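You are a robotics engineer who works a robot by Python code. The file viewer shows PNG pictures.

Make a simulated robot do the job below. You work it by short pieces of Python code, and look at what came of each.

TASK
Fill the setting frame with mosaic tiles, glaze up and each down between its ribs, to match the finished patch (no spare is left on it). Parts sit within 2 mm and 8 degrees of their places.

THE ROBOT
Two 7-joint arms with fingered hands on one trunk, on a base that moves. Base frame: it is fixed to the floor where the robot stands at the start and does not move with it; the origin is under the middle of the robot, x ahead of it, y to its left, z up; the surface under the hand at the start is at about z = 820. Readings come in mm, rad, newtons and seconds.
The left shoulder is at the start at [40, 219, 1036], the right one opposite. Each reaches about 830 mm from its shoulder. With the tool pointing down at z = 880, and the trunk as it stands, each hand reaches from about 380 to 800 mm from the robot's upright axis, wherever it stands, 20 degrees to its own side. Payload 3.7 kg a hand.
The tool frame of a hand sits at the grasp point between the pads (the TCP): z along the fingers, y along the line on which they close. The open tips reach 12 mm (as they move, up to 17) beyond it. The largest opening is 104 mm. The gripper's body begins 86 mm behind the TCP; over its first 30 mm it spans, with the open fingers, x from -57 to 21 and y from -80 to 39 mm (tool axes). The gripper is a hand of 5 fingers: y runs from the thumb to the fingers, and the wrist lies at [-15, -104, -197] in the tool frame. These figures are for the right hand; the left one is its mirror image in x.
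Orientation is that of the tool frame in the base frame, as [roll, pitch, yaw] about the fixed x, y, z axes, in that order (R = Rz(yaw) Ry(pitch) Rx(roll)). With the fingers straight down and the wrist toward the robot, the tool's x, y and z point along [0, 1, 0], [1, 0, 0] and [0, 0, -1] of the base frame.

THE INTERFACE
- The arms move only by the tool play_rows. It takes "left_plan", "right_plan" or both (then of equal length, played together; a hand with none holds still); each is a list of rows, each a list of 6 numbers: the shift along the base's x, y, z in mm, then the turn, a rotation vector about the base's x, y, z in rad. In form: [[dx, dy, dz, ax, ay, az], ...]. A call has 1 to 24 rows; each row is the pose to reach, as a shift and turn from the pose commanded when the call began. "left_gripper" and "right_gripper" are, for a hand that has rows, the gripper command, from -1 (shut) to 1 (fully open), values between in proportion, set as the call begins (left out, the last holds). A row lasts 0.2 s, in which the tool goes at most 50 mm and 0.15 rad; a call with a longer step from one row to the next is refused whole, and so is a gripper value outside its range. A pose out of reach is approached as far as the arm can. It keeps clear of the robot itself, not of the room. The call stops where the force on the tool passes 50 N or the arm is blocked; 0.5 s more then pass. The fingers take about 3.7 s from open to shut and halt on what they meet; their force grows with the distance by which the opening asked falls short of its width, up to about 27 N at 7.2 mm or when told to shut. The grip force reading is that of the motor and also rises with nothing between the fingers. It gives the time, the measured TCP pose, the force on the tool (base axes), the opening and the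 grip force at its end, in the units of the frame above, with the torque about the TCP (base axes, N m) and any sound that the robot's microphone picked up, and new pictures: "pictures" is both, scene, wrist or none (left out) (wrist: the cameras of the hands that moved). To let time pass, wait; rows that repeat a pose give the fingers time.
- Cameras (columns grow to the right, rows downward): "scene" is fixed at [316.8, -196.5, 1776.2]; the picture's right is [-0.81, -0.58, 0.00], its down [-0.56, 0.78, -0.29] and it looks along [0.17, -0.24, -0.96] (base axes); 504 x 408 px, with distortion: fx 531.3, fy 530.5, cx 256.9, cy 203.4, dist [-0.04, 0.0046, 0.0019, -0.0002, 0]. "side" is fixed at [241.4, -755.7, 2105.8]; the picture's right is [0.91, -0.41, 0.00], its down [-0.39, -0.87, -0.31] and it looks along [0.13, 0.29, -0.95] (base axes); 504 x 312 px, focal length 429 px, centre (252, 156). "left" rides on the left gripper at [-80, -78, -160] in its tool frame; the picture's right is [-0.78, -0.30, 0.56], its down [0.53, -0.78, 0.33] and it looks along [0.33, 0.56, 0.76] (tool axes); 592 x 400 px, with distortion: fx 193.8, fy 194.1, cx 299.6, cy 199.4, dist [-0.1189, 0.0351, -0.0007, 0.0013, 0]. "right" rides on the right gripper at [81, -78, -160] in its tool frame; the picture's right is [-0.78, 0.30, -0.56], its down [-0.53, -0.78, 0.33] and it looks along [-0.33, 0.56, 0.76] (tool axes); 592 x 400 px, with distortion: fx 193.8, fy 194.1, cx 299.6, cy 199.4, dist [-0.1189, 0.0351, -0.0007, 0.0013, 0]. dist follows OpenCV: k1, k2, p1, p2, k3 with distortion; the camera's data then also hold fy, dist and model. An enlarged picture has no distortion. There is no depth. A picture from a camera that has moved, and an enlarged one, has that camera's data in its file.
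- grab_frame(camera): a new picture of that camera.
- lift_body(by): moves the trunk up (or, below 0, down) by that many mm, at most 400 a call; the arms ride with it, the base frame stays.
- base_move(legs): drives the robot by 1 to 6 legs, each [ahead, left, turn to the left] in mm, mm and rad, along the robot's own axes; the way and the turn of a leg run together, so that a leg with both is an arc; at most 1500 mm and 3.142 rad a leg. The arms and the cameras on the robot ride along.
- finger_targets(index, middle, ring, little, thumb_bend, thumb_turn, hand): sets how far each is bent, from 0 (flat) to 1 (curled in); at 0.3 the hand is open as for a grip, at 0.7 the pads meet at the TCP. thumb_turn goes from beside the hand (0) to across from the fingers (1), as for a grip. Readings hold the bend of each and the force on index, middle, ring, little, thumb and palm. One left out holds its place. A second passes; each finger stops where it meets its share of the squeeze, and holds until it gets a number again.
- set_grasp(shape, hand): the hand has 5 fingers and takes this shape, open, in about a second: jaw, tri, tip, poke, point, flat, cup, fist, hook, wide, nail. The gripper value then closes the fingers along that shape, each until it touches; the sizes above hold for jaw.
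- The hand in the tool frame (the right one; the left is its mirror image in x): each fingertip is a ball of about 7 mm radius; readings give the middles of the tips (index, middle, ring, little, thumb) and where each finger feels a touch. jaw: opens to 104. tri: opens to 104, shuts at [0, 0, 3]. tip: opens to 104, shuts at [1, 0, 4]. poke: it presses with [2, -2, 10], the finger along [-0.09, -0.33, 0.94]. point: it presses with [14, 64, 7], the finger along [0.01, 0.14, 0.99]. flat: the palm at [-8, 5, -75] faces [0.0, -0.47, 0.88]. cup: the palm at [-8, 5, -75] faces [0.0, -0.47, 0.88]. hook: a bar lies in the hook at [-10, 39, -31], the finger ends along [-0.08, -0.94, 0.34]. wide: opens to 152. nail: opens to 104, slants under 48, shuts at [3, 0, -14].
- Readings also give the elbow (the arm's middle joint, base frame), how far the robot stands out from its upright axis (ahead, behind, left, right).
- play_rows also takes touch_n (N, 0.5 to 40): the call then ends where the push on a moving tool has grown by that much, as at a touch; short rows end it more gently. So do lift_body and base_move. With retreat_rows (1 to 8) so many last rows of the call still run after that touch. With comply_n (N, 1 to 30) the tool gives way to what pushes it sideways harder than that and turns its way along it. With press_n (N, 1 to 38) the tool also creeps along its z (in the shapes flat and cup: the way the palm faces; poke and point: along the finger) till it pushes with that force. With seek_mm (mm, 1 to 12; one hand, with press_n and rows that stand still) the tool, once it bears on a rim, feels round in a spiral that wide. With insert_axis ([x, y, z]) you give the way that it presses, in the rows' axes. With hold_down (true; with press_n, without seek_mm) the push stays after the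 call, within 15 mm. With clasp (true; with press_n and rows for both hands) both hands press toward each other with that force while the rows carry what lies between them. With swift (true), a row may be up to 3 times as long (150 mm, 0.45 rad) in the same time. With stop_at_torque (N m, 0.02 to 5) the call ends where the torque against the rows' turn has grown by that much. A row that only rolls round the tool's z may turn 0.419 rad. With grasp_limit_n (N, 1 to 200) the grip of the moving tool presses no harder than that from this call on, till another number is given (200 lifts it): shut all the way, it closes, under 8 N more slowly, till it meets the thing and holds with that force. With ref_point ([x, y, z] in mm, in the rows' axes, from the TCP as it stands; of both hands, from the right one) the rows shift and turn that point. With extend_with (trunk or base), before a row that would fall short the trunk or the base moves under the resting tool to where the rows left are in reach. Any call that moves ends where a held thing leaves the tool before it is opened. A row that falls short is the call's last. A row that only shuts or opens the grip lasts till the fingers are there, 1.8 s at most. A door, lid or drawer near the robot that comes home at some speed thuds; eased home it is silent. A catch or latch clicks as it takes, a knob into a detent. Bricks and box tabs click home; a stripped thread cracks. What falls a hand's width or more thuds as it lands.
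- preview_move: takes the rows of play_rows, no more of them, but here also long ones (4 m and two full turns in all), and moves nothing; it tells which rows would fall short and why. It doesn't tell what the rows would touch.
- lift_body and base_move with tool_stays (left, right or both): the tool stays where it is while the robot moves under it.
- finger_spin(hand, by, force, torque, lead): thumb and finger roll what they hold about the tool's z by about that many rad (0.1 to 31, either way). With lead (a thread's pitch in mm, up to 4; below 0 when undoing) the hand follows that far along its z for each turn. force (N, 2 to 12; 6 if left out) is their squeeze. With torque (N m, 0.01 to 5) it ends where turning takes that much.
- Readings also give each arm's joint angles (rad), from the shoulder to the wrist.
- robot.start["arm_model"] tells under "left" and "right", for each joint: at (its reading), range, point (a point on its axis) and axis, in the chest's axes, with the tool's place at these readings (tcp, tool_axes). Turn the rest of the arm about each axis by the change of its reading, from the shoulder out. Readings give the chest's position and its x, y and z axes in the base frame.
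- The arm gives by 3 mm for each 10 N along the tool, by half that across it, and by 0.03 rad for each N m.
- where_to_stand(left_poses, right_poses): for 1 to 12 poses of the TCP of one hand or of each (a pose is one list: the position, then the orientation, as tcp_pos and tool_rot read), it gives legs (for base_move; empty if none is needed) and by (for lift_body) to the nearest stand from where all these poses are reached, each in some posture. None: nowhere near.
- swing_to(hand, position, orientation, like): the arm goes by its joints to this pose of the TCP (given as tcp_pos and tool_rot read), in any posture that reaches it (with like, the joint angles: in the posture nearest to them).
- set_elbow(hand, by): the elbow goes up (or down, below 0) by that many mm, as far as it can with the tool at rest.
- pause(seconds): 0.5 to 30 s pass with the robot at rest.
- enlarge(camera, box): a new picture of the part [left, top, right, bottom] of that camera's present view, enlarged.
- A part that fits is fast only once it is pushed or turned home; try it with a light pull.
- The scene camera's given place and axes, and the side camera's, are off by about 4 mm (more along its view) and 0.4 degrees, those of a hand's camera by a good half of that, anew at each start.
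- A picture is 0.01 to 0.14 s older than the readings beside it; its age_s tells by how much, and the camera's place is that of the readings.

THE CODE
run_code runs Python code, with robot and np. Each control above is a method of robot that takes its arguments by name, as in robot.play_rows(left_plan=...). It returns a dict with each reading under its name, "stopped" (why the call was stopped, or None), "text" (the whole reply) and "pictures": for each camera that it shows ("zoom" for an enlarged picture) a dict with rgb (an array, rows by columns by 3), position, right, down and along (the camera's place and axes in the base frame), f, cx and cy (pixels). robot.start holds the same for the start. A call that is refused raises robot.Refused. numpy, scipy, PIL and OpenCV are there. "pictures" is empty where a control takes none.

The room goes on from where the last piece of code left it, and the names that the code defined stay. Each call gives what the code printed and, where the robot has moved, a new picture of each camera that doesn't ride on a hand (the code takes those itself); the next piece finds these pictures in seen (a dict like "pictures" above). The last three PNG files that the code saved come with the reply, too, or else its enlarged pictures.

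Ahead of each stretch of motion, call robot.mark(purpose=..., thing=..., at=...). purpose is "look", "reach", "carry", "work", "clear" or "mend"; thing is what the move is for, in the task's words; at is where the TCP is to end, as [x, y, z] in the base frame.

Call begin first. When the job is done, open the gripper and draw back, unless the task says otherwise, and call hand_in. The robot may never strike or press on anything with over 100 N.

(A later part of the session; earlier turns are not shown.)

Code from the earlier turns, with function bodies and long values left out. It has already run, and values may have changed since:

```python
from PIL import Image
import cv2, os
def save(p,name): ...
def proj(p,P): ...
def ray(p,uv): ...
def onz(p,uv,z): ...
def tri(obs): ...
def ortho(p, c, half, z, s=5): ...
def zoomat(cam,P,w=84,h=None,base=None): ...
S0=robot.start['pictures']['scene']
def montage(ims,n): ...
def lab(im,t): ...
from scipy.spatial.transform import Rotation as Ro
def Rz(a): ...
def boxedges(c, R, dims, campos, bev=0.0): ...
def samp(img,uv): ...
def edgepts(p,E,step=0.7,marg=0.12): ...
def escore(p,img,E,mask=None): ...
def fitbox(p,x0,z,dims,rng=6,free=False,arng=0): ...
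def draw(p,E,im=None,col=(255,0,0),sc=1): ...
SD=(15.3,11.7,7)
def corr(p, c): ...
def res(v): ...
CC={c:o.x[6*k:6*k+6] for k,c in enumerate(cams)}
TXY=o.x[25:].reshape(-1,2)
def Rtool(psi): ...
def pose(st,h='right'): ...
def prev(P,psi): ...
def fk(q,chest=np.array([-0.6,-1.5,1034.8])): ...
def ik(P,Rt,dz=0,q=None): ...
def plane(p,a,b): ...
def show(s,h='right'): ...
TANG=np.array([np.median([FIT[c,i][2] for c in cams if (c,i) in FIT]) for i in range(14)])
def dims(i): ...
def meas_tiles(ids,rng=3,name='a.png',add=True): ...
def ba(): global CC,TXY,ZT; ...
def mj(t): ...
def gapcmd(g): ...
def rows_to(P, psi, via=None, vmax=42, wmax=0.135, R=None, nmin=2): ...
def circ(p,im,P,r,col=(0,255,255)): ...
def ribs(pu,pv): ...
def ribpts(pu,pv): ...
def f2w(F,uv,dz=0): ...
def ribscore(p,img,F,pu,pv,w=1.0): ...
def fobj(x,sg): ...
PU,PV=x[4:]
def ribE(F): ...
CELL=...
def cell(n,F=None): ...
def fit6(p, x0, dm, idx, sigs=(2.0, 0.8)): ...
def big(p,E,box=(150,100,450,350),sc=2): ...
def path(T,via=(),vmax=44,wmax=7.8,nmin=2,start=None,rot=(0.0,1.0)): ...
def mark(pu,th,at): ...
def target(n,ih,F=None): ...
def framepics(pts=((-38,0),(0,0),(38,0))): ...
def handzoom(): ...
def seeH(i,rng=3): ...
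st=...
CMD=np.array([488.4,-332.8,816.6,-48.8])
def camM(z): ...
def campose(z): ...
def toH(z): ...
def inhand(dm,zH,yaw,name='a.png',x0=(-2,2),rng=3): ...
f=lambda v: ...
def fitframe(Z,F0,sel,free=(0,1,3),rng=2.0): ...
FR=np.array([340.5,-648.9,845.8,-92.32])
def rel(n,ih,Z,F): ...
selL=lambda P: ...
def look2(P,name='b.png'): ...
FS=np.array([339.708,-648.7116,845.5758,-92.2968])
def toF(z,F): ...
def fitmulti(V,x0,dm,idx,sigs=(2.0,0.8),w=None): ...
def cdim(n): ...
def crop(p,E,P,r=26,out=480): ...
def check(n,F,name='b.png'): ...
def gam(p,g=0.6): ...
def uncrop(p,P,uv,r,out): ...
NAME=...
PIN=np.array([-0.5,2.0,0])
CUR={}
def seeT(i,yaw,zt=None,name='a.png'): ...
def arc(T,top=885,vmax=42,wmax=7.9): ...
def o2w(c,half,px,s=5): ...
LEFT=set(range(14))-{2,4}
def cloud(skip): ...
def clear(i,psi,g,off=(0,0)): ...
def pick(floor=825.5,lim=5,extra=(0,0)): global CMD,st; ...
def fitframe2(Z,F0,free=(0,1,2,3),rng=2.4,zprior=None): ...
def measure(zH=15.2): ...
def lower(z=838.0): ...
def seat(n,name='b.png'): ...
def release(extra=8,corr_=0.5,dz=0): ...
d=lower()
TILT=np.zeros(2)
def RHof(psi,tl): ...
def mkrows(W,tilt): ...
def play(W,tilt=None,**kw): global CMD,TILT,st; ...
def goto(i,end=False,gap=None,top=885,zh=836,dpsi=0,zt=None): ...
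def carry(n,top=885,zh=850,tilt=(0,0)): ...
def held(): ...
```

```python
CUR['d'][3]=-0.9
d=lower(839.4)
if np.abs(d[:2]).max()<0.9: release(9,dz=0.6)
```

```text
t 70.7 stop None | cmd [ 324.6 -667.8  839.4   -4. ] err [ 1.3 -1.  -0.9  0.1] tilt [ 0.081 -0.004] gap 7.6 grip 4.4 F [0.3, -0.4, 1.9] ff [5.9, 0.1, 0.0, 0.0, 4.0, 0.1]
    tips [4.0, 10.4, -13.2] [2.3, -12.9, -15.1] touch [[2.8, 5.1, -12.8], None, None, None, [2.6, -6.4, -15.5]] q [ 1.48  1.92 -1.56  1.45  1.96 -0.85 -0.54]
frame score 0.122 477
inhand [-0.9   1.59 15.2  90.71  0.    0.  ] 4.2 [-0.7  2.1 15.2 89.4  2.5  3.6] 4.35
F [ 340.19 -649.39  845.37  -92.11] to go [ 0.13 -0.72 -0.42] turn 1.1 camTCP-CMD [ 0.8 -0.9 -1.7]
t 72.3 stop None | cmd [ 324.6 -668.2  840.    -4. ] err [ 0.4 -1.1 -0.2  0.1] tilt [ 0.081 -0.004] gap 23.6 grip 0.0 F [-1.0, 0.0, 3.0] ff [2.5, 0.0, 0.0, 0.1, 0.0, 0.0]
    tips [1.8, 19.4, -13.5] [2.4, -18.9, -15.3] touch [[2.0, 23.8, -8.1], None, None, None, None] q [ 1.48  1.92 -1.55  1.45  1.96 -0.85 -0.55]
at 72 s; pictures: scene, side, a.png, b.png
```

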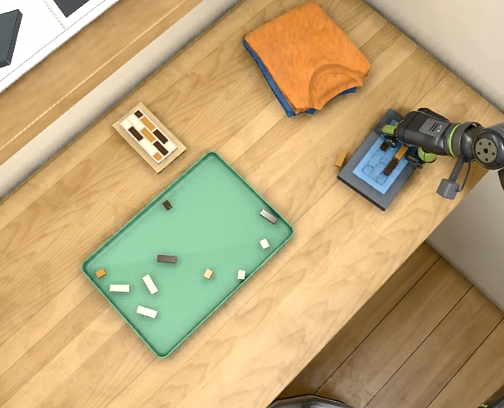

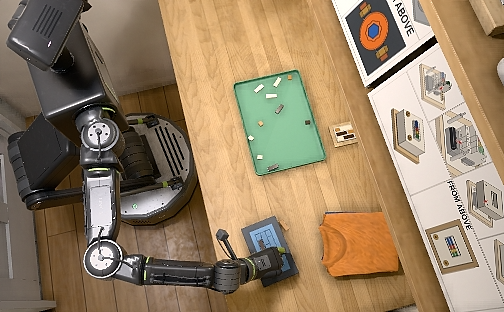

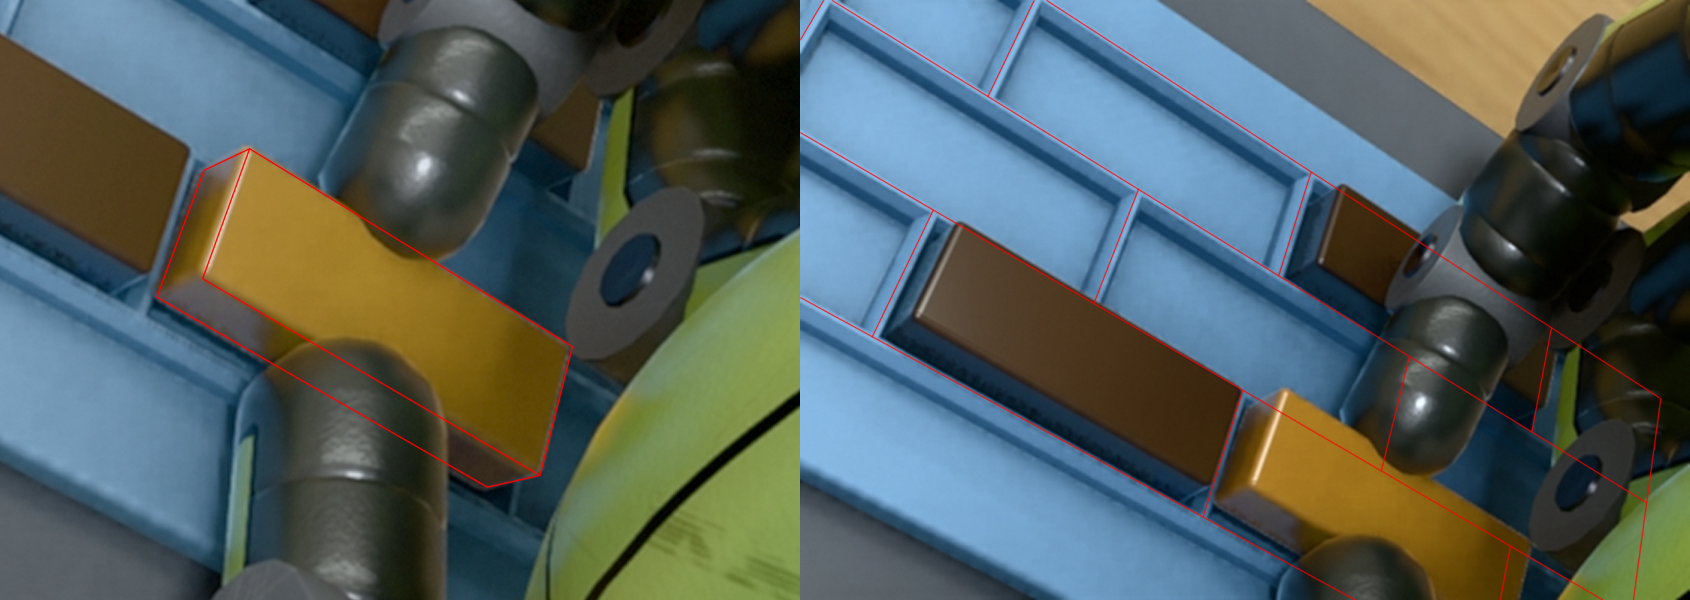

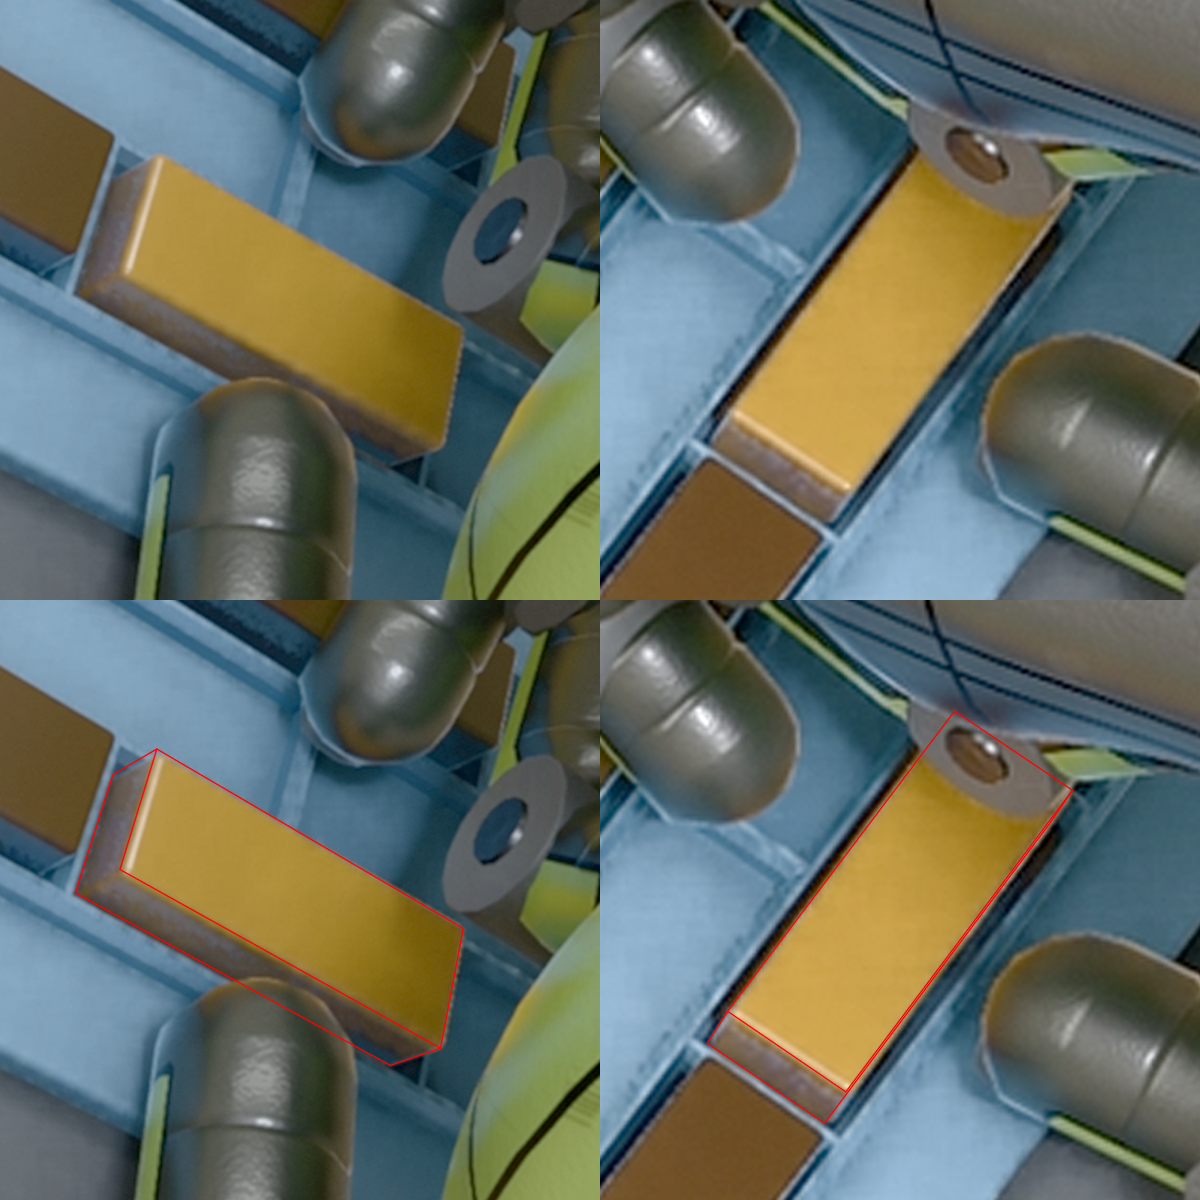

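```python
goto(1,top=880,dpsi=1)
```

```text
t 77.0 stop None | cmd [ 625.3 -329.9  836.    73. ] err [ 0.2 -1.6 -1.3 -0.1] tilt [-0.001  0.002] gap 22.1 grip 0.0 F [1.0, 0.2, -0.1] ff [0.0, 0.0, 0.1, 0.0, 0.0, 0.1]
    tips [2.2, 18.6, -13.0] [2.4, -18.9, -15.3] touch None q [ 1.52  0.55 -1.36  0.39  2.02 -1.52 -1.44]
tile in hand frame [ 2.88  1.99 88.84] 5.1
at 77 s; pictures: scene, side, a.png
```

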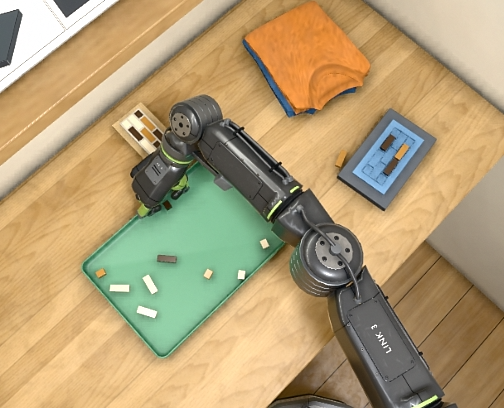

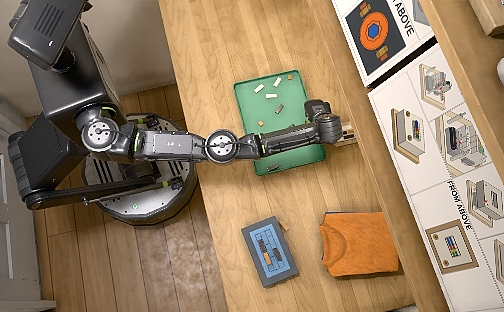

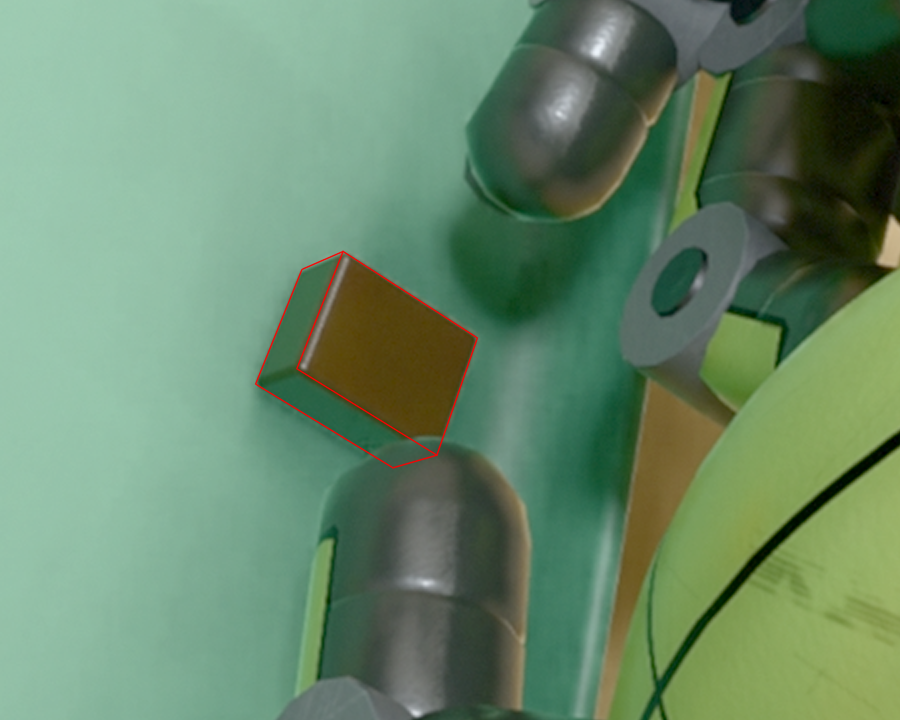

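```python
pick()
```

```text
t 78.6 stop None | cmd [ 626.3 -326.7  817.8   73. ] err [ 0.1 -0.3 -1.4 -0.1] tilt [-0.001  0.002] gap 22.4 grip 0.1 F [0.3, 0.1, -0.5] ff [0.5, 0.1, 0.0, 0.0, 0.2, 0.1]
    tips [2.0, 18.7, -14.4] [3.0, -17.9, -14.7] touch [[6.4, 14.3, -7.1], None, None, None, None] q [ 1.49  0.53 -1.35  0.37  2.02 -1.49 -1.46]
press [626.3, -327.1, 816.6] [1.2, -1.0, 3.9] [3.5, 0.1, 0.0, 0.0, 0.0, 0.1] [[5.7, 14.6, -6.6], None, None, None, None]
shut 81.0 [625.8, -326.1, 817.1] [-1.7, 0.3, 2.5] 8.5 [7.5, 0.1, 0.0, 0.0, 4.7, 0.0] [[3.9, 8.7, -9.7], None, None, None, [3.4, -6.9, -14.8]]
inhand [-0.71  2.27 15.2  92.33  0.    0.  ] 3.2 [ 0.38  2.91 15.2  87.    8.3  11.79] 3.27
at 81 s; pictures: scene, side, a.png
```

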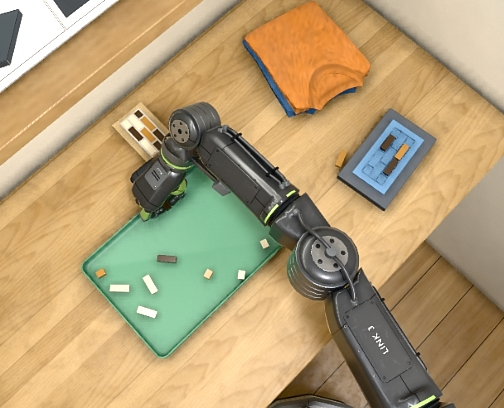

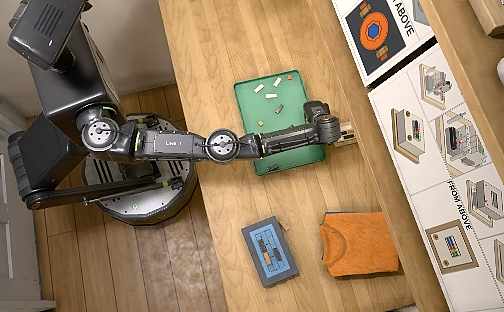

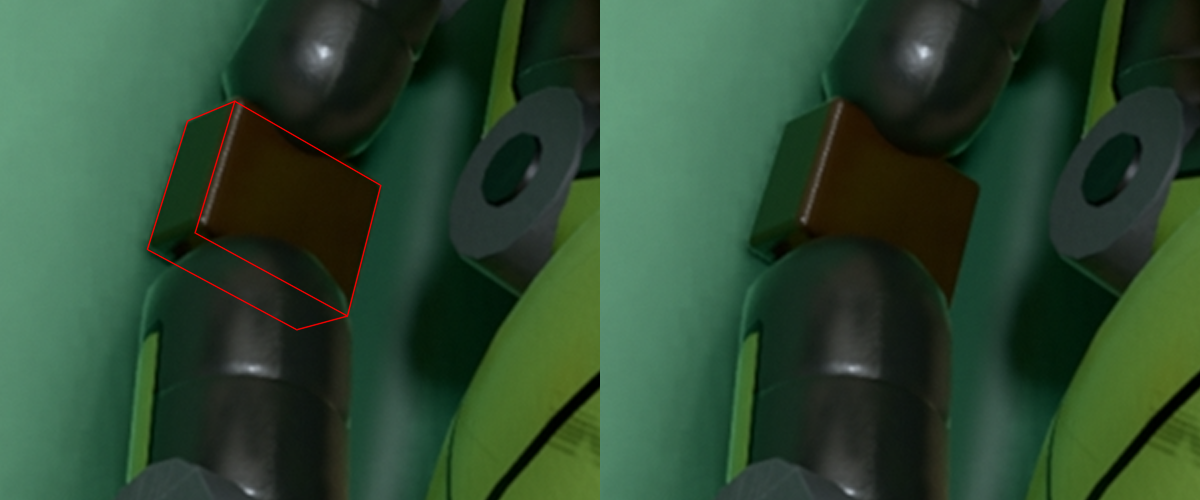

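```python
CUR['ih'][3]=91
carry('c4',top=885,tilt=(2,0))
```

```text
t 85.9 stop None | cmd [ 323.5 -697.9  850.    -3.3] err [-0.  -1.4 -2.1  0.1] tilt [0.035 0.003] gap 8.5 grip 5.7 F [0.8, 0.1, -0.4] ff [4.7, 0.0, 0.0, 0.0, 4.5, 0.0]
    tips [4.2, 10.3, -13.9] [3.1, -13.1, -15.5] touch [[2.2, 5.1, -12.2], None, None, None, [2.6, -6.9, -15.7]] q [ 1.4   1.84 -1.45  1.26  2.02 -0.97 -0.65]
frame score 0.144 540
inhand [-0.52  2.31 15.2  91.07  0.    0.  ] 3.78 [-0.5  2.2 15.2 91.4 -1.2  0.1] 3.79
F [ 339.98 -649.64  846.05  -92.31] to go [ -0.42   1.04 -10.53] turn -0.1 camTCP-CMD [ 0.2 -1.8 -1.6]
at 86 s; pictures: scene, side, a.png
```

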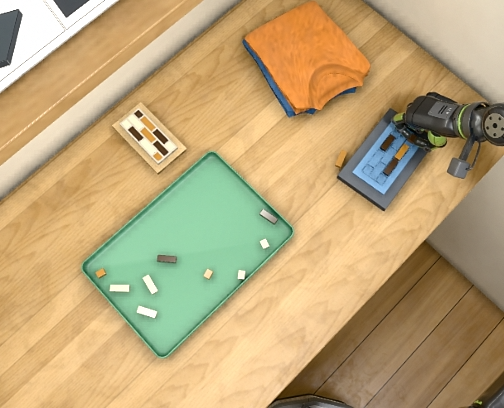

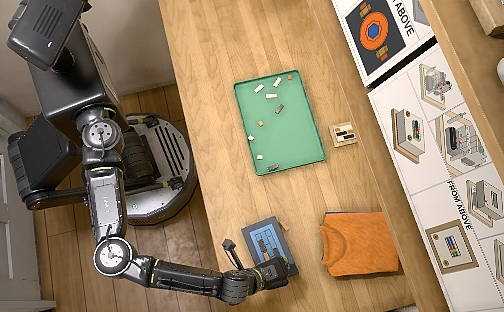

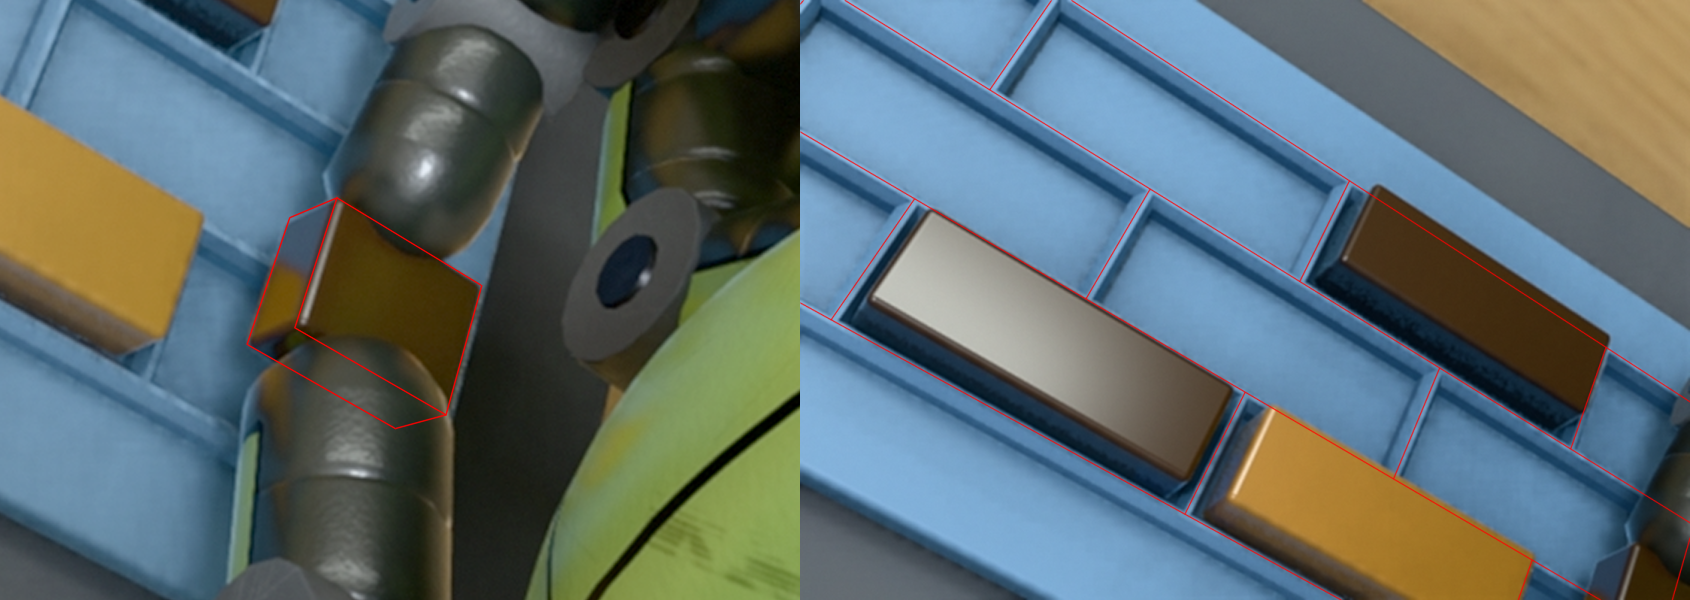

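```python
CUR['d'][0]+=0.2;CUR['d'][1]-=0.2
d=lower(839.0)
if np.abs(d[:2]).max()<0.9: release(7.5,dz=0.6)
```

```text
t 87.1 stop None | cmd [ 323.3 -697.1  839.    -3.5] err [ 1.8 -1.  -0.1  0.2] tilt [0.035 0.003] gap 8.5 grip 5.1 F [0.4, 0.5, -0.1] ff [4.6, 0.0, 0.0, 0.0, 4.6, 0.0]
    tips [4.2, 10.3, -13.9] [3.1, -13.1, -15.5] touch [[2.3, 4.3, -11.9], None, None, None, [3.4, -7.0, -14.8]] q [ 1.4   1.84 -1.48  1.27  2.04 -0.93 -0.66]
frame score 0.133 478
inhand [-0.66  2.15 15.2  91.39  0.    0.  ] 3.61 [-0.4  2.1 15.2 90.5 -0.7  2.4] 3.61
F [ 339.83 -650.31  846.25  -92.35] to go [-0.74 -0.08  0.28] turn -0.4 camTCP-CMD [ 0.7 -2.  -1.2]
t 88.6 stop None | cmd [ 322.9 -697.1  839.6   -3.5] err [ 0.3  0.1 -0.2  0.2] tilt [0.035 0.003] gap 18.6 grip 0.0 F [-0.4, -0.3, 1.5] ff [0.0, 0.0, 0.0, 0.0, 0.0, 0.0]
    tips [3.0, 17.2, -12.5] [3.4, -18.0, -14.5] touch None q [ 1.4   1.84 -1.48  1.27  2.04 -0.93 -0.66]
at 89 s; pictures: scene, side, a.png, b.png
```

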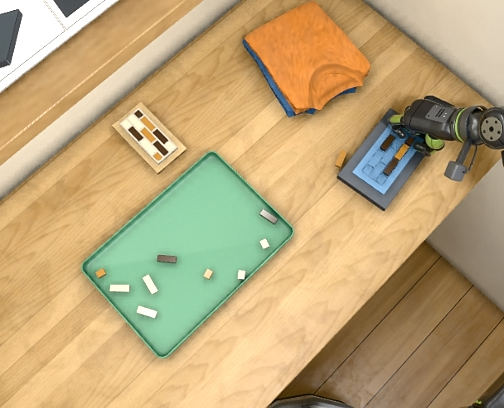

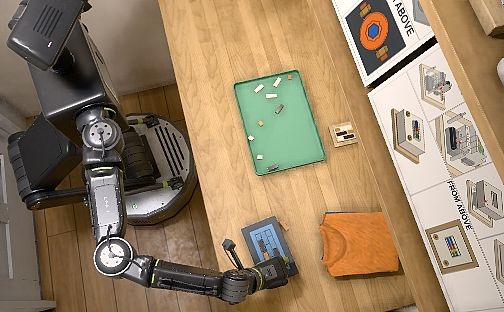

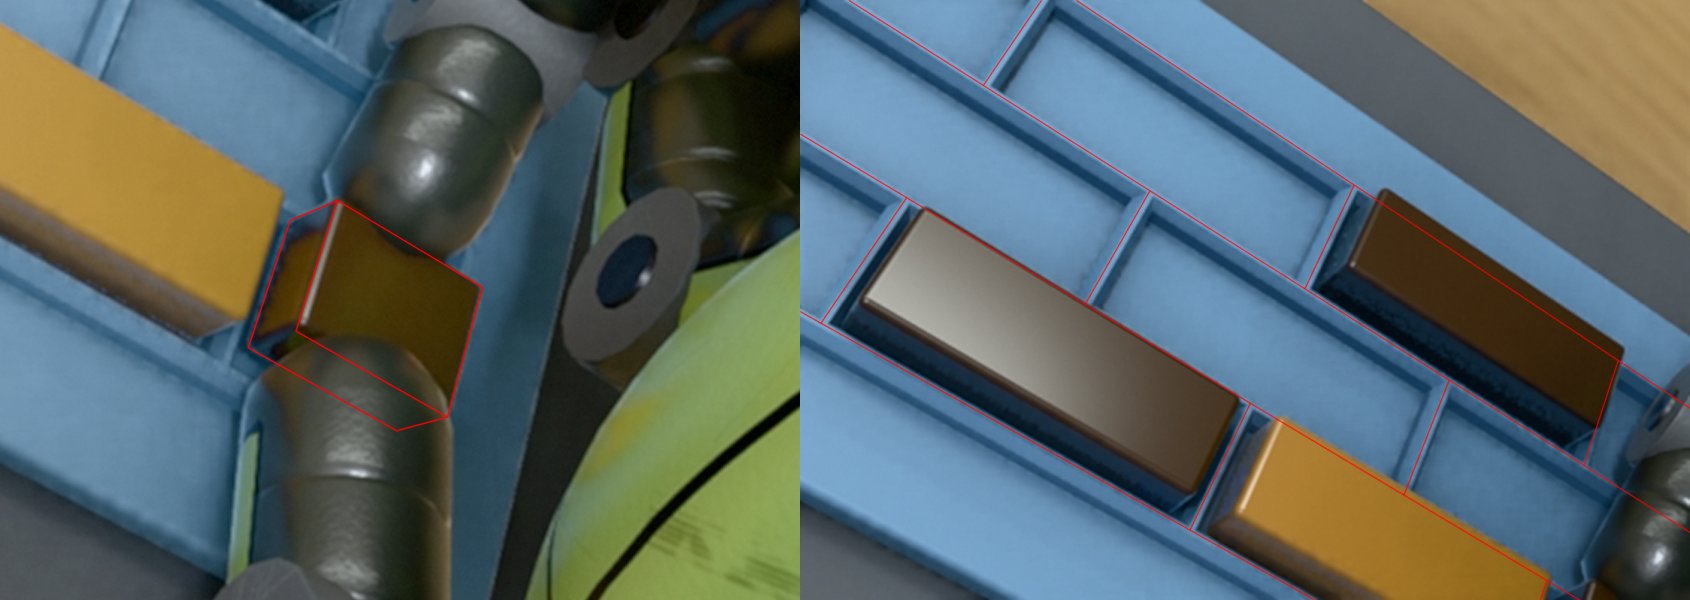

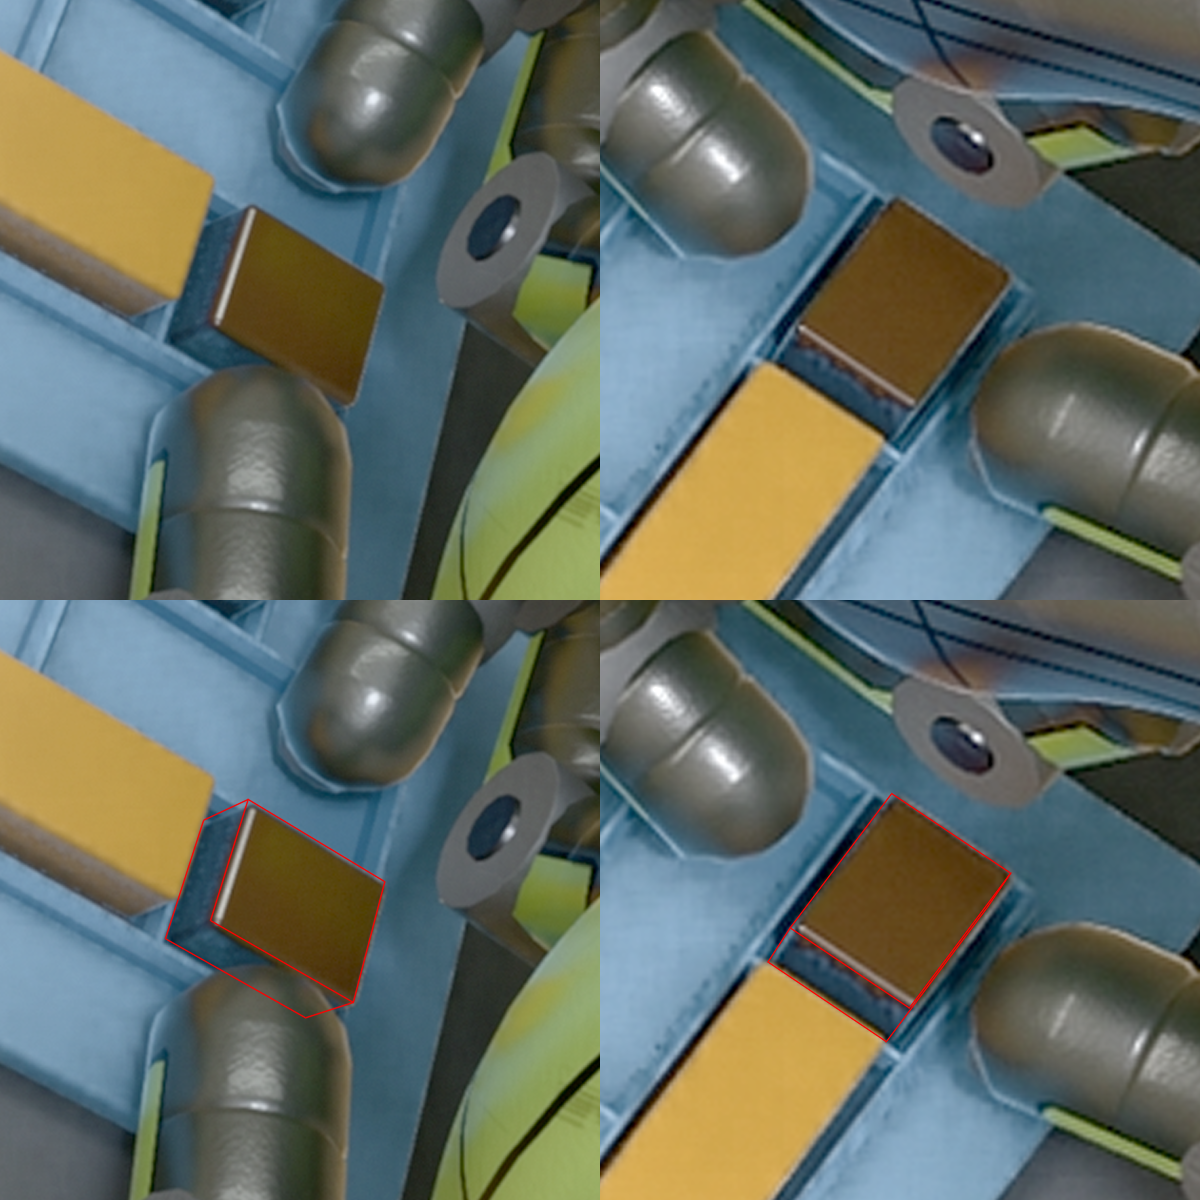

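```python
print(clear(5,TANG[5]+97,22))
goto(5,top=882,dpsi=7)
```

```text
[np.float64(19.8), np.float64(4.5)]
t 92.3 stop None | cmd [ 434.7 -375.4  836.    67.1] err [ 1.  -0.9  0.3  0.1] tilt [-0.009 -0.002] gap 21.7 grip 0.0 F [0.2, 0.5, 0.3] ff [0.1, 0.1, 0.0, 0.1, 0.1, 0.0]
    tips [2.8, 18.7, -12.6] [3.0, -19.0, -15.1] touch None q [ 1.4   1.38 -1.37  1.62  2.07 -1.23 -1.01]
tile in hand frame [ 1.05  3.53 83.03] 5.7
at 92 s; pictures: scene, side, a.png
```

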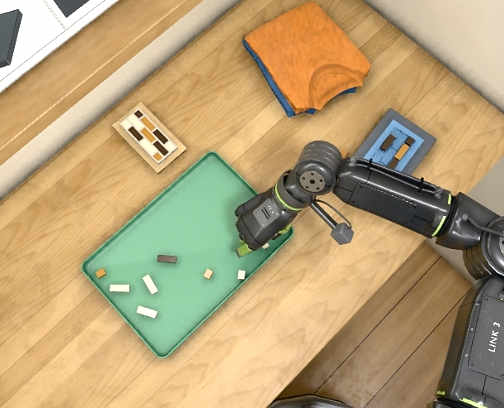

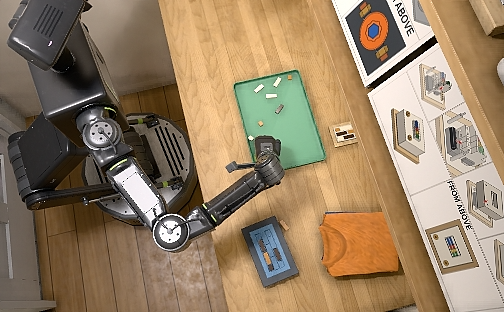

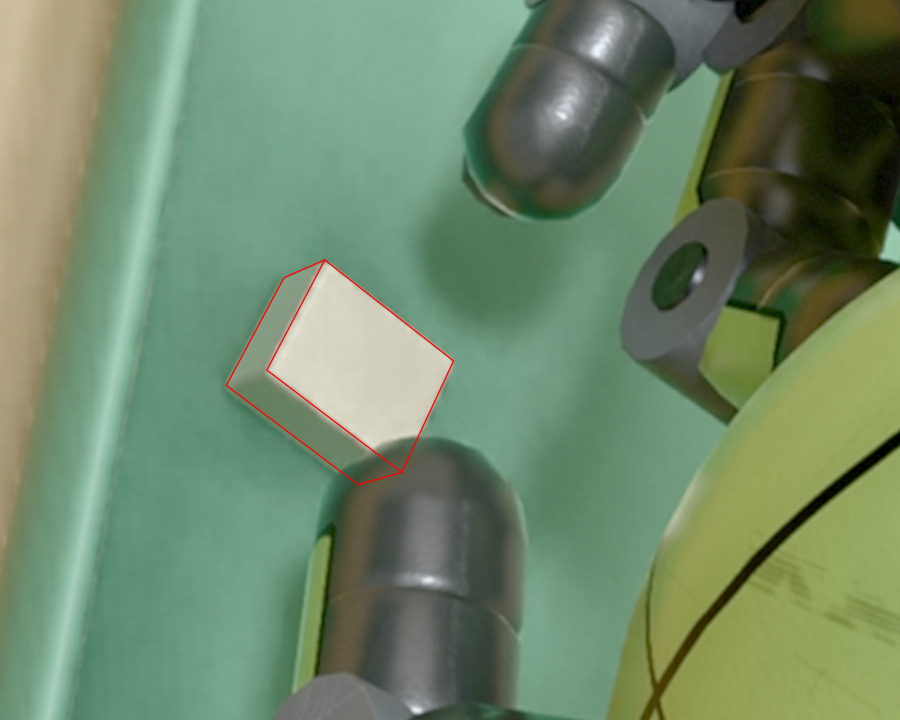

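```python
pick()
```

```text
t 93.6 stop None | cmd [ 433.9 -373.4  817.8   67.1] err [ 2.   0.3 -0.5 -0. ] tilt [-0.005 -0.003] gap 22.0 grip 0.0 F [0.1, 0.9, 1.4] ff [2.3, 0.0, 0.0, 0.1, 0.1, 0.1]
    tips [2.9, 18.2, -13.9] [3.0, -19.0, -15.1] touch [[6.1, 14.1, -6.9], None, None, None, None] q [ 1.35  1.38 -1.38  1.63  2.07 -1.18 -1.03]
press [435.6, -373.1, 817.4] [0.3, 0.4, 3.6] [3.7, 0.1, 0.0, 0.2, 0.0, 0.0] [[6.1, 14.3, -6.9], None, None, None, None]
shut 96.1 [433.8, -374.5, 816.8] [0.3, 0.5, 3.0] 9.2 [6.5, 0.0, 0.1, 0.0, 4.0, 0.0] [[4.2, 8.4, -11.0], None, None, None, [1.3, -6.5, -14.1]]
inhand [-0.17  1.59 15.2  87.48  0.    0.  ] 5.01 [-0.18  1.83 15.2  86.88  2.79  0.85] 5.07
at 96 s; pictures: scene, side, a.png
```

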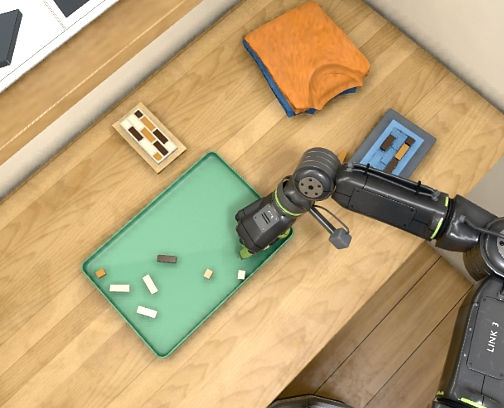

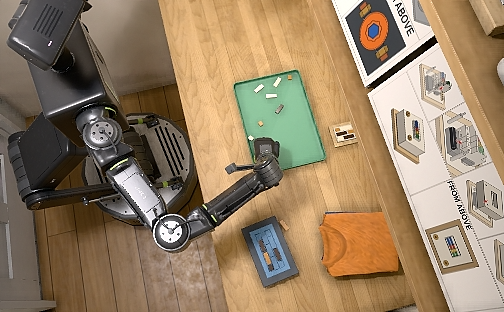

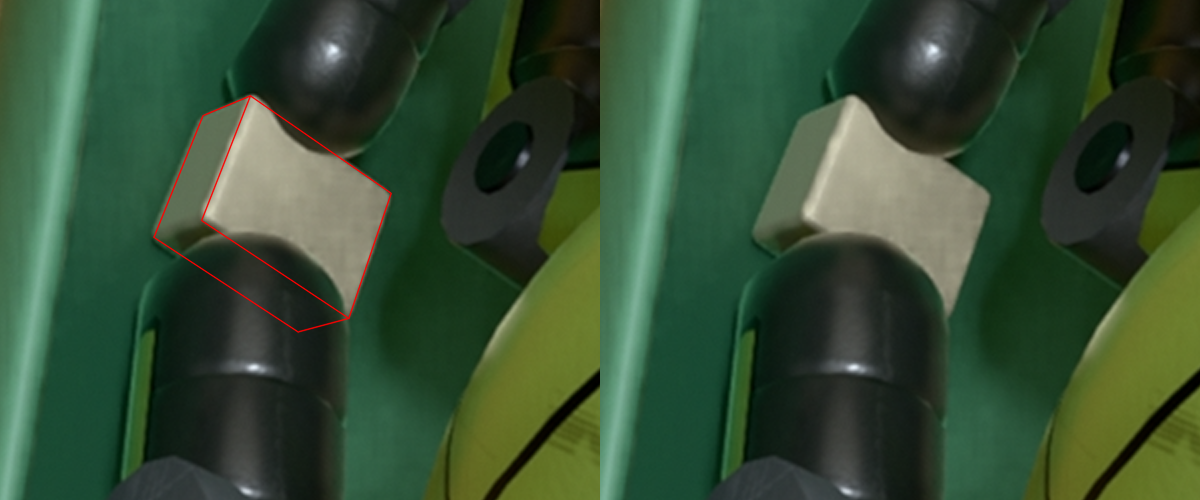

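```python
def measure(zH=15.2):
    n=CUR['n'];Z=framepics(((-40,0),(0,0),(35,0)));F0=FR.copy();F0[:2]=[340,-649];F0[2]=847.5+campose(Z[0])[0][2]-CMD[2]
    F,s,k=fitframe2(Z,F0,free=(0,1) if CELL[n][0]<-1.1 else (0,1,2,3));print('frame score %.3f'%s,k)
    ih0=CUR['ih'];z=toH(handzoom());dm=dims(CUR['i'])
    x,_=fitbox(z,[ih0[0],ih0[1],ih0[3]],zH,dm,rng=2);ih,sa,Ea=fit6(z,[x[0],x[1],zH,x[2],0,0],dm,(0,1,3),sigs=(.8,));b,sb,_=fit6(z,ih,dm,(0,1,3,4,5))
    print('inhand',ih.round(2),round(sa,2),b.round(1),round(sb,2))
    d=rel(n,ih,Z,F);CUR.update(ih=ih,F=F,d=d)
    a=big(gam(z,.75),Ea,(100,50,500,350));zz=corr(Z[0 if CELL[n][0]<.1 else 1],CC['right']);bb=cv2.resize(big(zz,ribE(F),(0,0,592,399)),(890,600),interpolation=cv2.INTER_AREA)
    Image.fromarray(np.hstack([a,bb])).save('a.png');return d
CUR['ih'][3]=89
carry('c1',top=882,tilt=(2,0))
```

```text
t 99.3 stop None | cmd [ 326.9 -602.5  850.    -1.3] err [-1.5  1.7 -2.1  0.1] tilt [0.033 0.001] gap 8.9 grip 4.6 F [-0.8, -0.4, -0.2] ff [4.1, 0.0, 0.1, 0.1, 4.1, 0.1]
    tips [3.5, 10.6, -14.1] [1.4, -12.8, -15.6] touch [[2.3, 4.8, -11.9], None, None, None, [1.5, -6.9, -14.5]] q [ 1.31  1.98 -1.41  1.71  1.86 -0.82 -0.32]
frame score 0.067 134
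inhand [-0.35  1.44 15.2  92.74  0.    0.  ] 5.45 [-0.1  1.7 15.2 91.   3.   3. ] 5.6
F [ 340.34 -649.58  844.62  -92.32] to go [  0.93  -0.25 -10.69] turn -3.7 camTCP-CMD [-0.4 -0.3 -2.9]
at 99 s; pictures: scene, side, a.png
```

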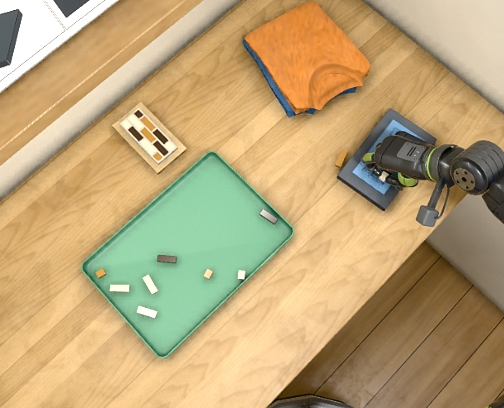

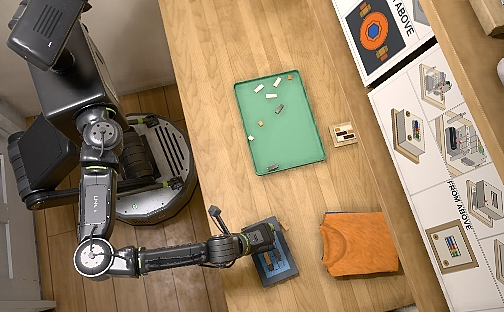

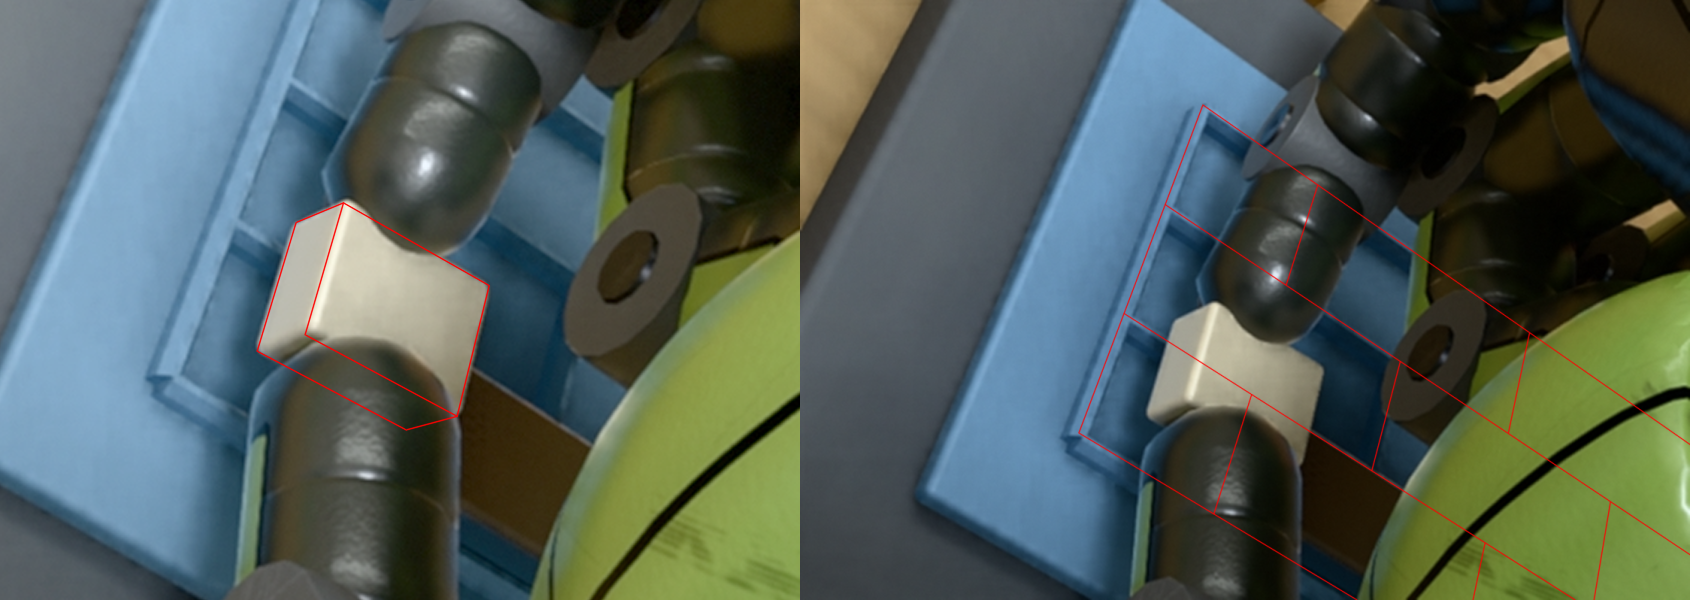

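```python
CUR['d'][3]=-2.6;CUR['d'][0]-=0.2
d=lower(838.8)
if np.abs(d[:2]).max()<0.9: release(7.5,dz=0.6)
```

```text
t 100.5 stop None | cmd [ 327.7 -602.8  838.8   -3.9] err [-1.3 -1.1 -0.5  0. ] tilt [ 0.035 -0.   ] gap 8.9 grip 4.5 F [-0.6, -0.5, 0.8] ff [4.5, 0.0, 0.0, 0.1, 4.5, 0.1]
    tips [3.5, 10.6, -14.1] [1.4, -12.8, -15.6] touch [[1.9, 5.0, -12.1], None, None, None, [1.4, -7.0, -14.0]] q [ 1.28  1.97 -1.43  1.72  1.83 -0.77 -0.26]
frame score 0.076 115
inhand [-0.31  1.43 15.2  93.12  0.    0.  ] 5.4 [-0.5  1.7 15.2 92.7  3.6 -0.4] 5.5
F [ 342.48 -648.52  846.37  -92.32] to go [2.58 2.32 0.51] turn -1.5 camTCP-CMD [-0.8 -1.5 -1.1]
at 101 s; pictures: scene, side, a.png
```

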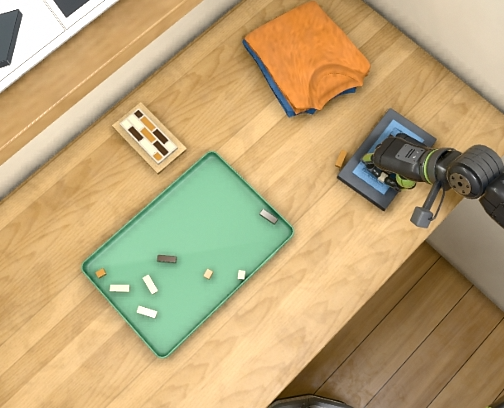

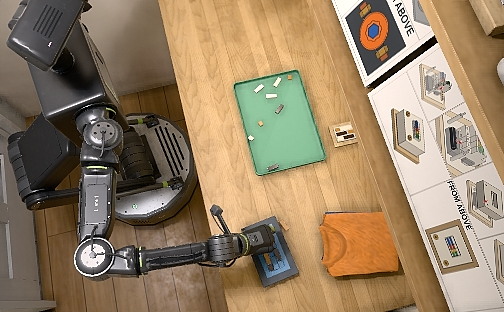

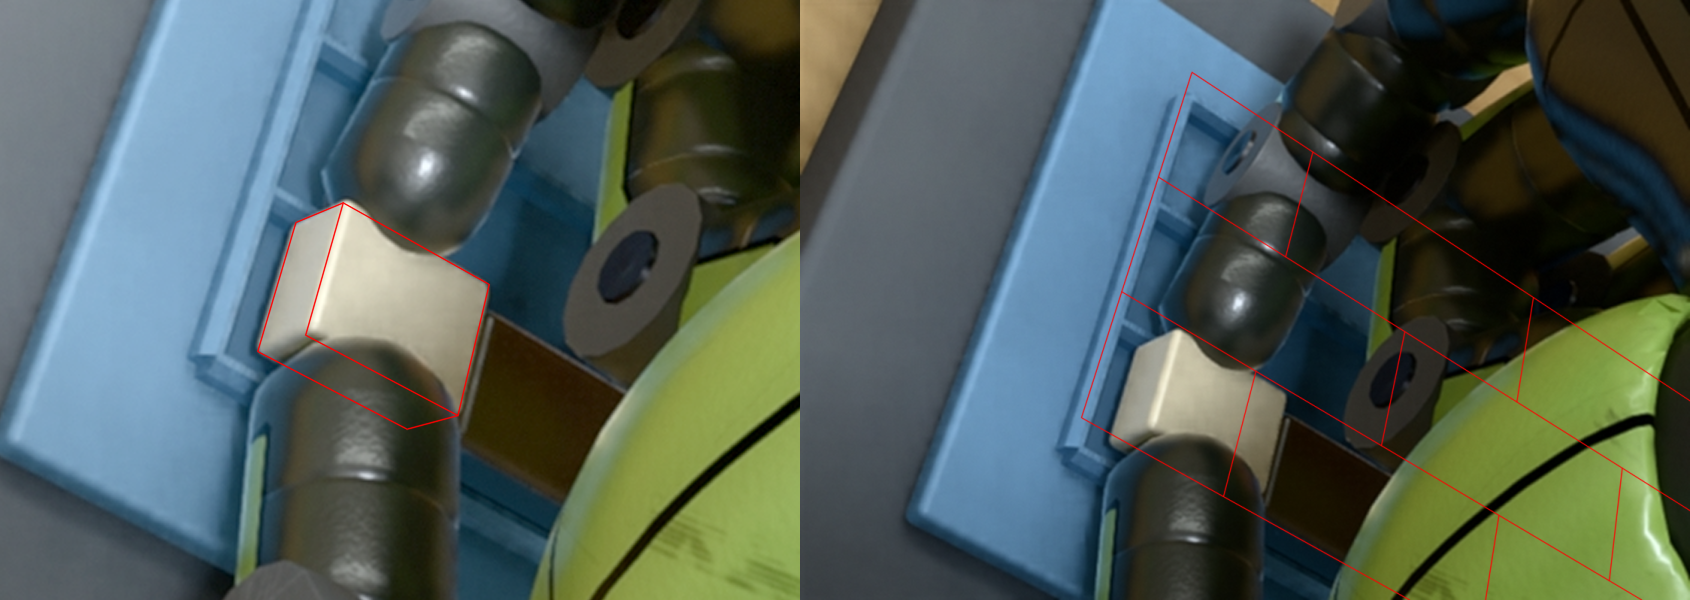

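```python
def platepts(a,b,du=0,dv=0):
    t=np.linspace(-.95,.95,100);s=np.linspace(-.93,.93,55)
    P=np.vstack([np.c_[a*t,b+0*t],np.c_[a*t,-b+0*t],np.c_[a+0*s,b*s],np.c_[-a+0*s,b*s]])+[du,dv]
    N=np.vstack([np.tile([0,1],(100,1)),np.tile([0,-1],(100,1)),np.tile([1,0],(55,1)),np.tile([-1,0],(55,1))]);return P,N
z0=handzoom();zc=corr(z0,CC['right']);Fz=847.5+campose(z0)[0][2]-CMD[2]
pts=onz(zc,np.array([(213,357),(275,185),(326,32)])/2+[100,50],Fz);print(pts)
uv=np.array([[-1.5*PU,-1.5*PV],[-1.5*PU,-.5*PV],[-1.5*PU,.5*PV]]);F=np.r_[0,0,Fz,FR[3]];o=(pts-f2w(F,uv));print(o);F[:2]=o.mean(0)[:2]
CUR['d']=rel('c1',CUR['ih'],[z0],F)
zs_=toF(corr(zoomat('scene',cell('c1'),base=S0),CC['scene']),FS);c=np.r_[np.array(CELL['c1'])*[PU,PV],7]
Image.fromarray(np.hstack([big(gam(zc,.8),ribE(F),(150,50,400,300),sc=3),crop(gam(zs_),boxedges(c,np.eye(3),SD,zs_['position'])+ribE(np.zeros(4)),c,r=22,out=750)])).save('a.png')
```

```text
[[ 318.2004 -591.1977  846.3677]
 [ 334.3211 -592.4869  846.3677]
 [ 349.969  -593.3643  846.3677]]
[[ 339.0301 -648.9384    0.    ]
 [ 339.7301 -649.6029    0.    ]
 [ 339.9573 -649.8555    0.    ]]
F [ 339.57 -649.47  846.37  -92.32] to go [-0.33  1.38  0.51] turn -1.5 camTCP-CMD [-0.8 -1.5 -1.1]
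at 101 s; pictures: a.png
```

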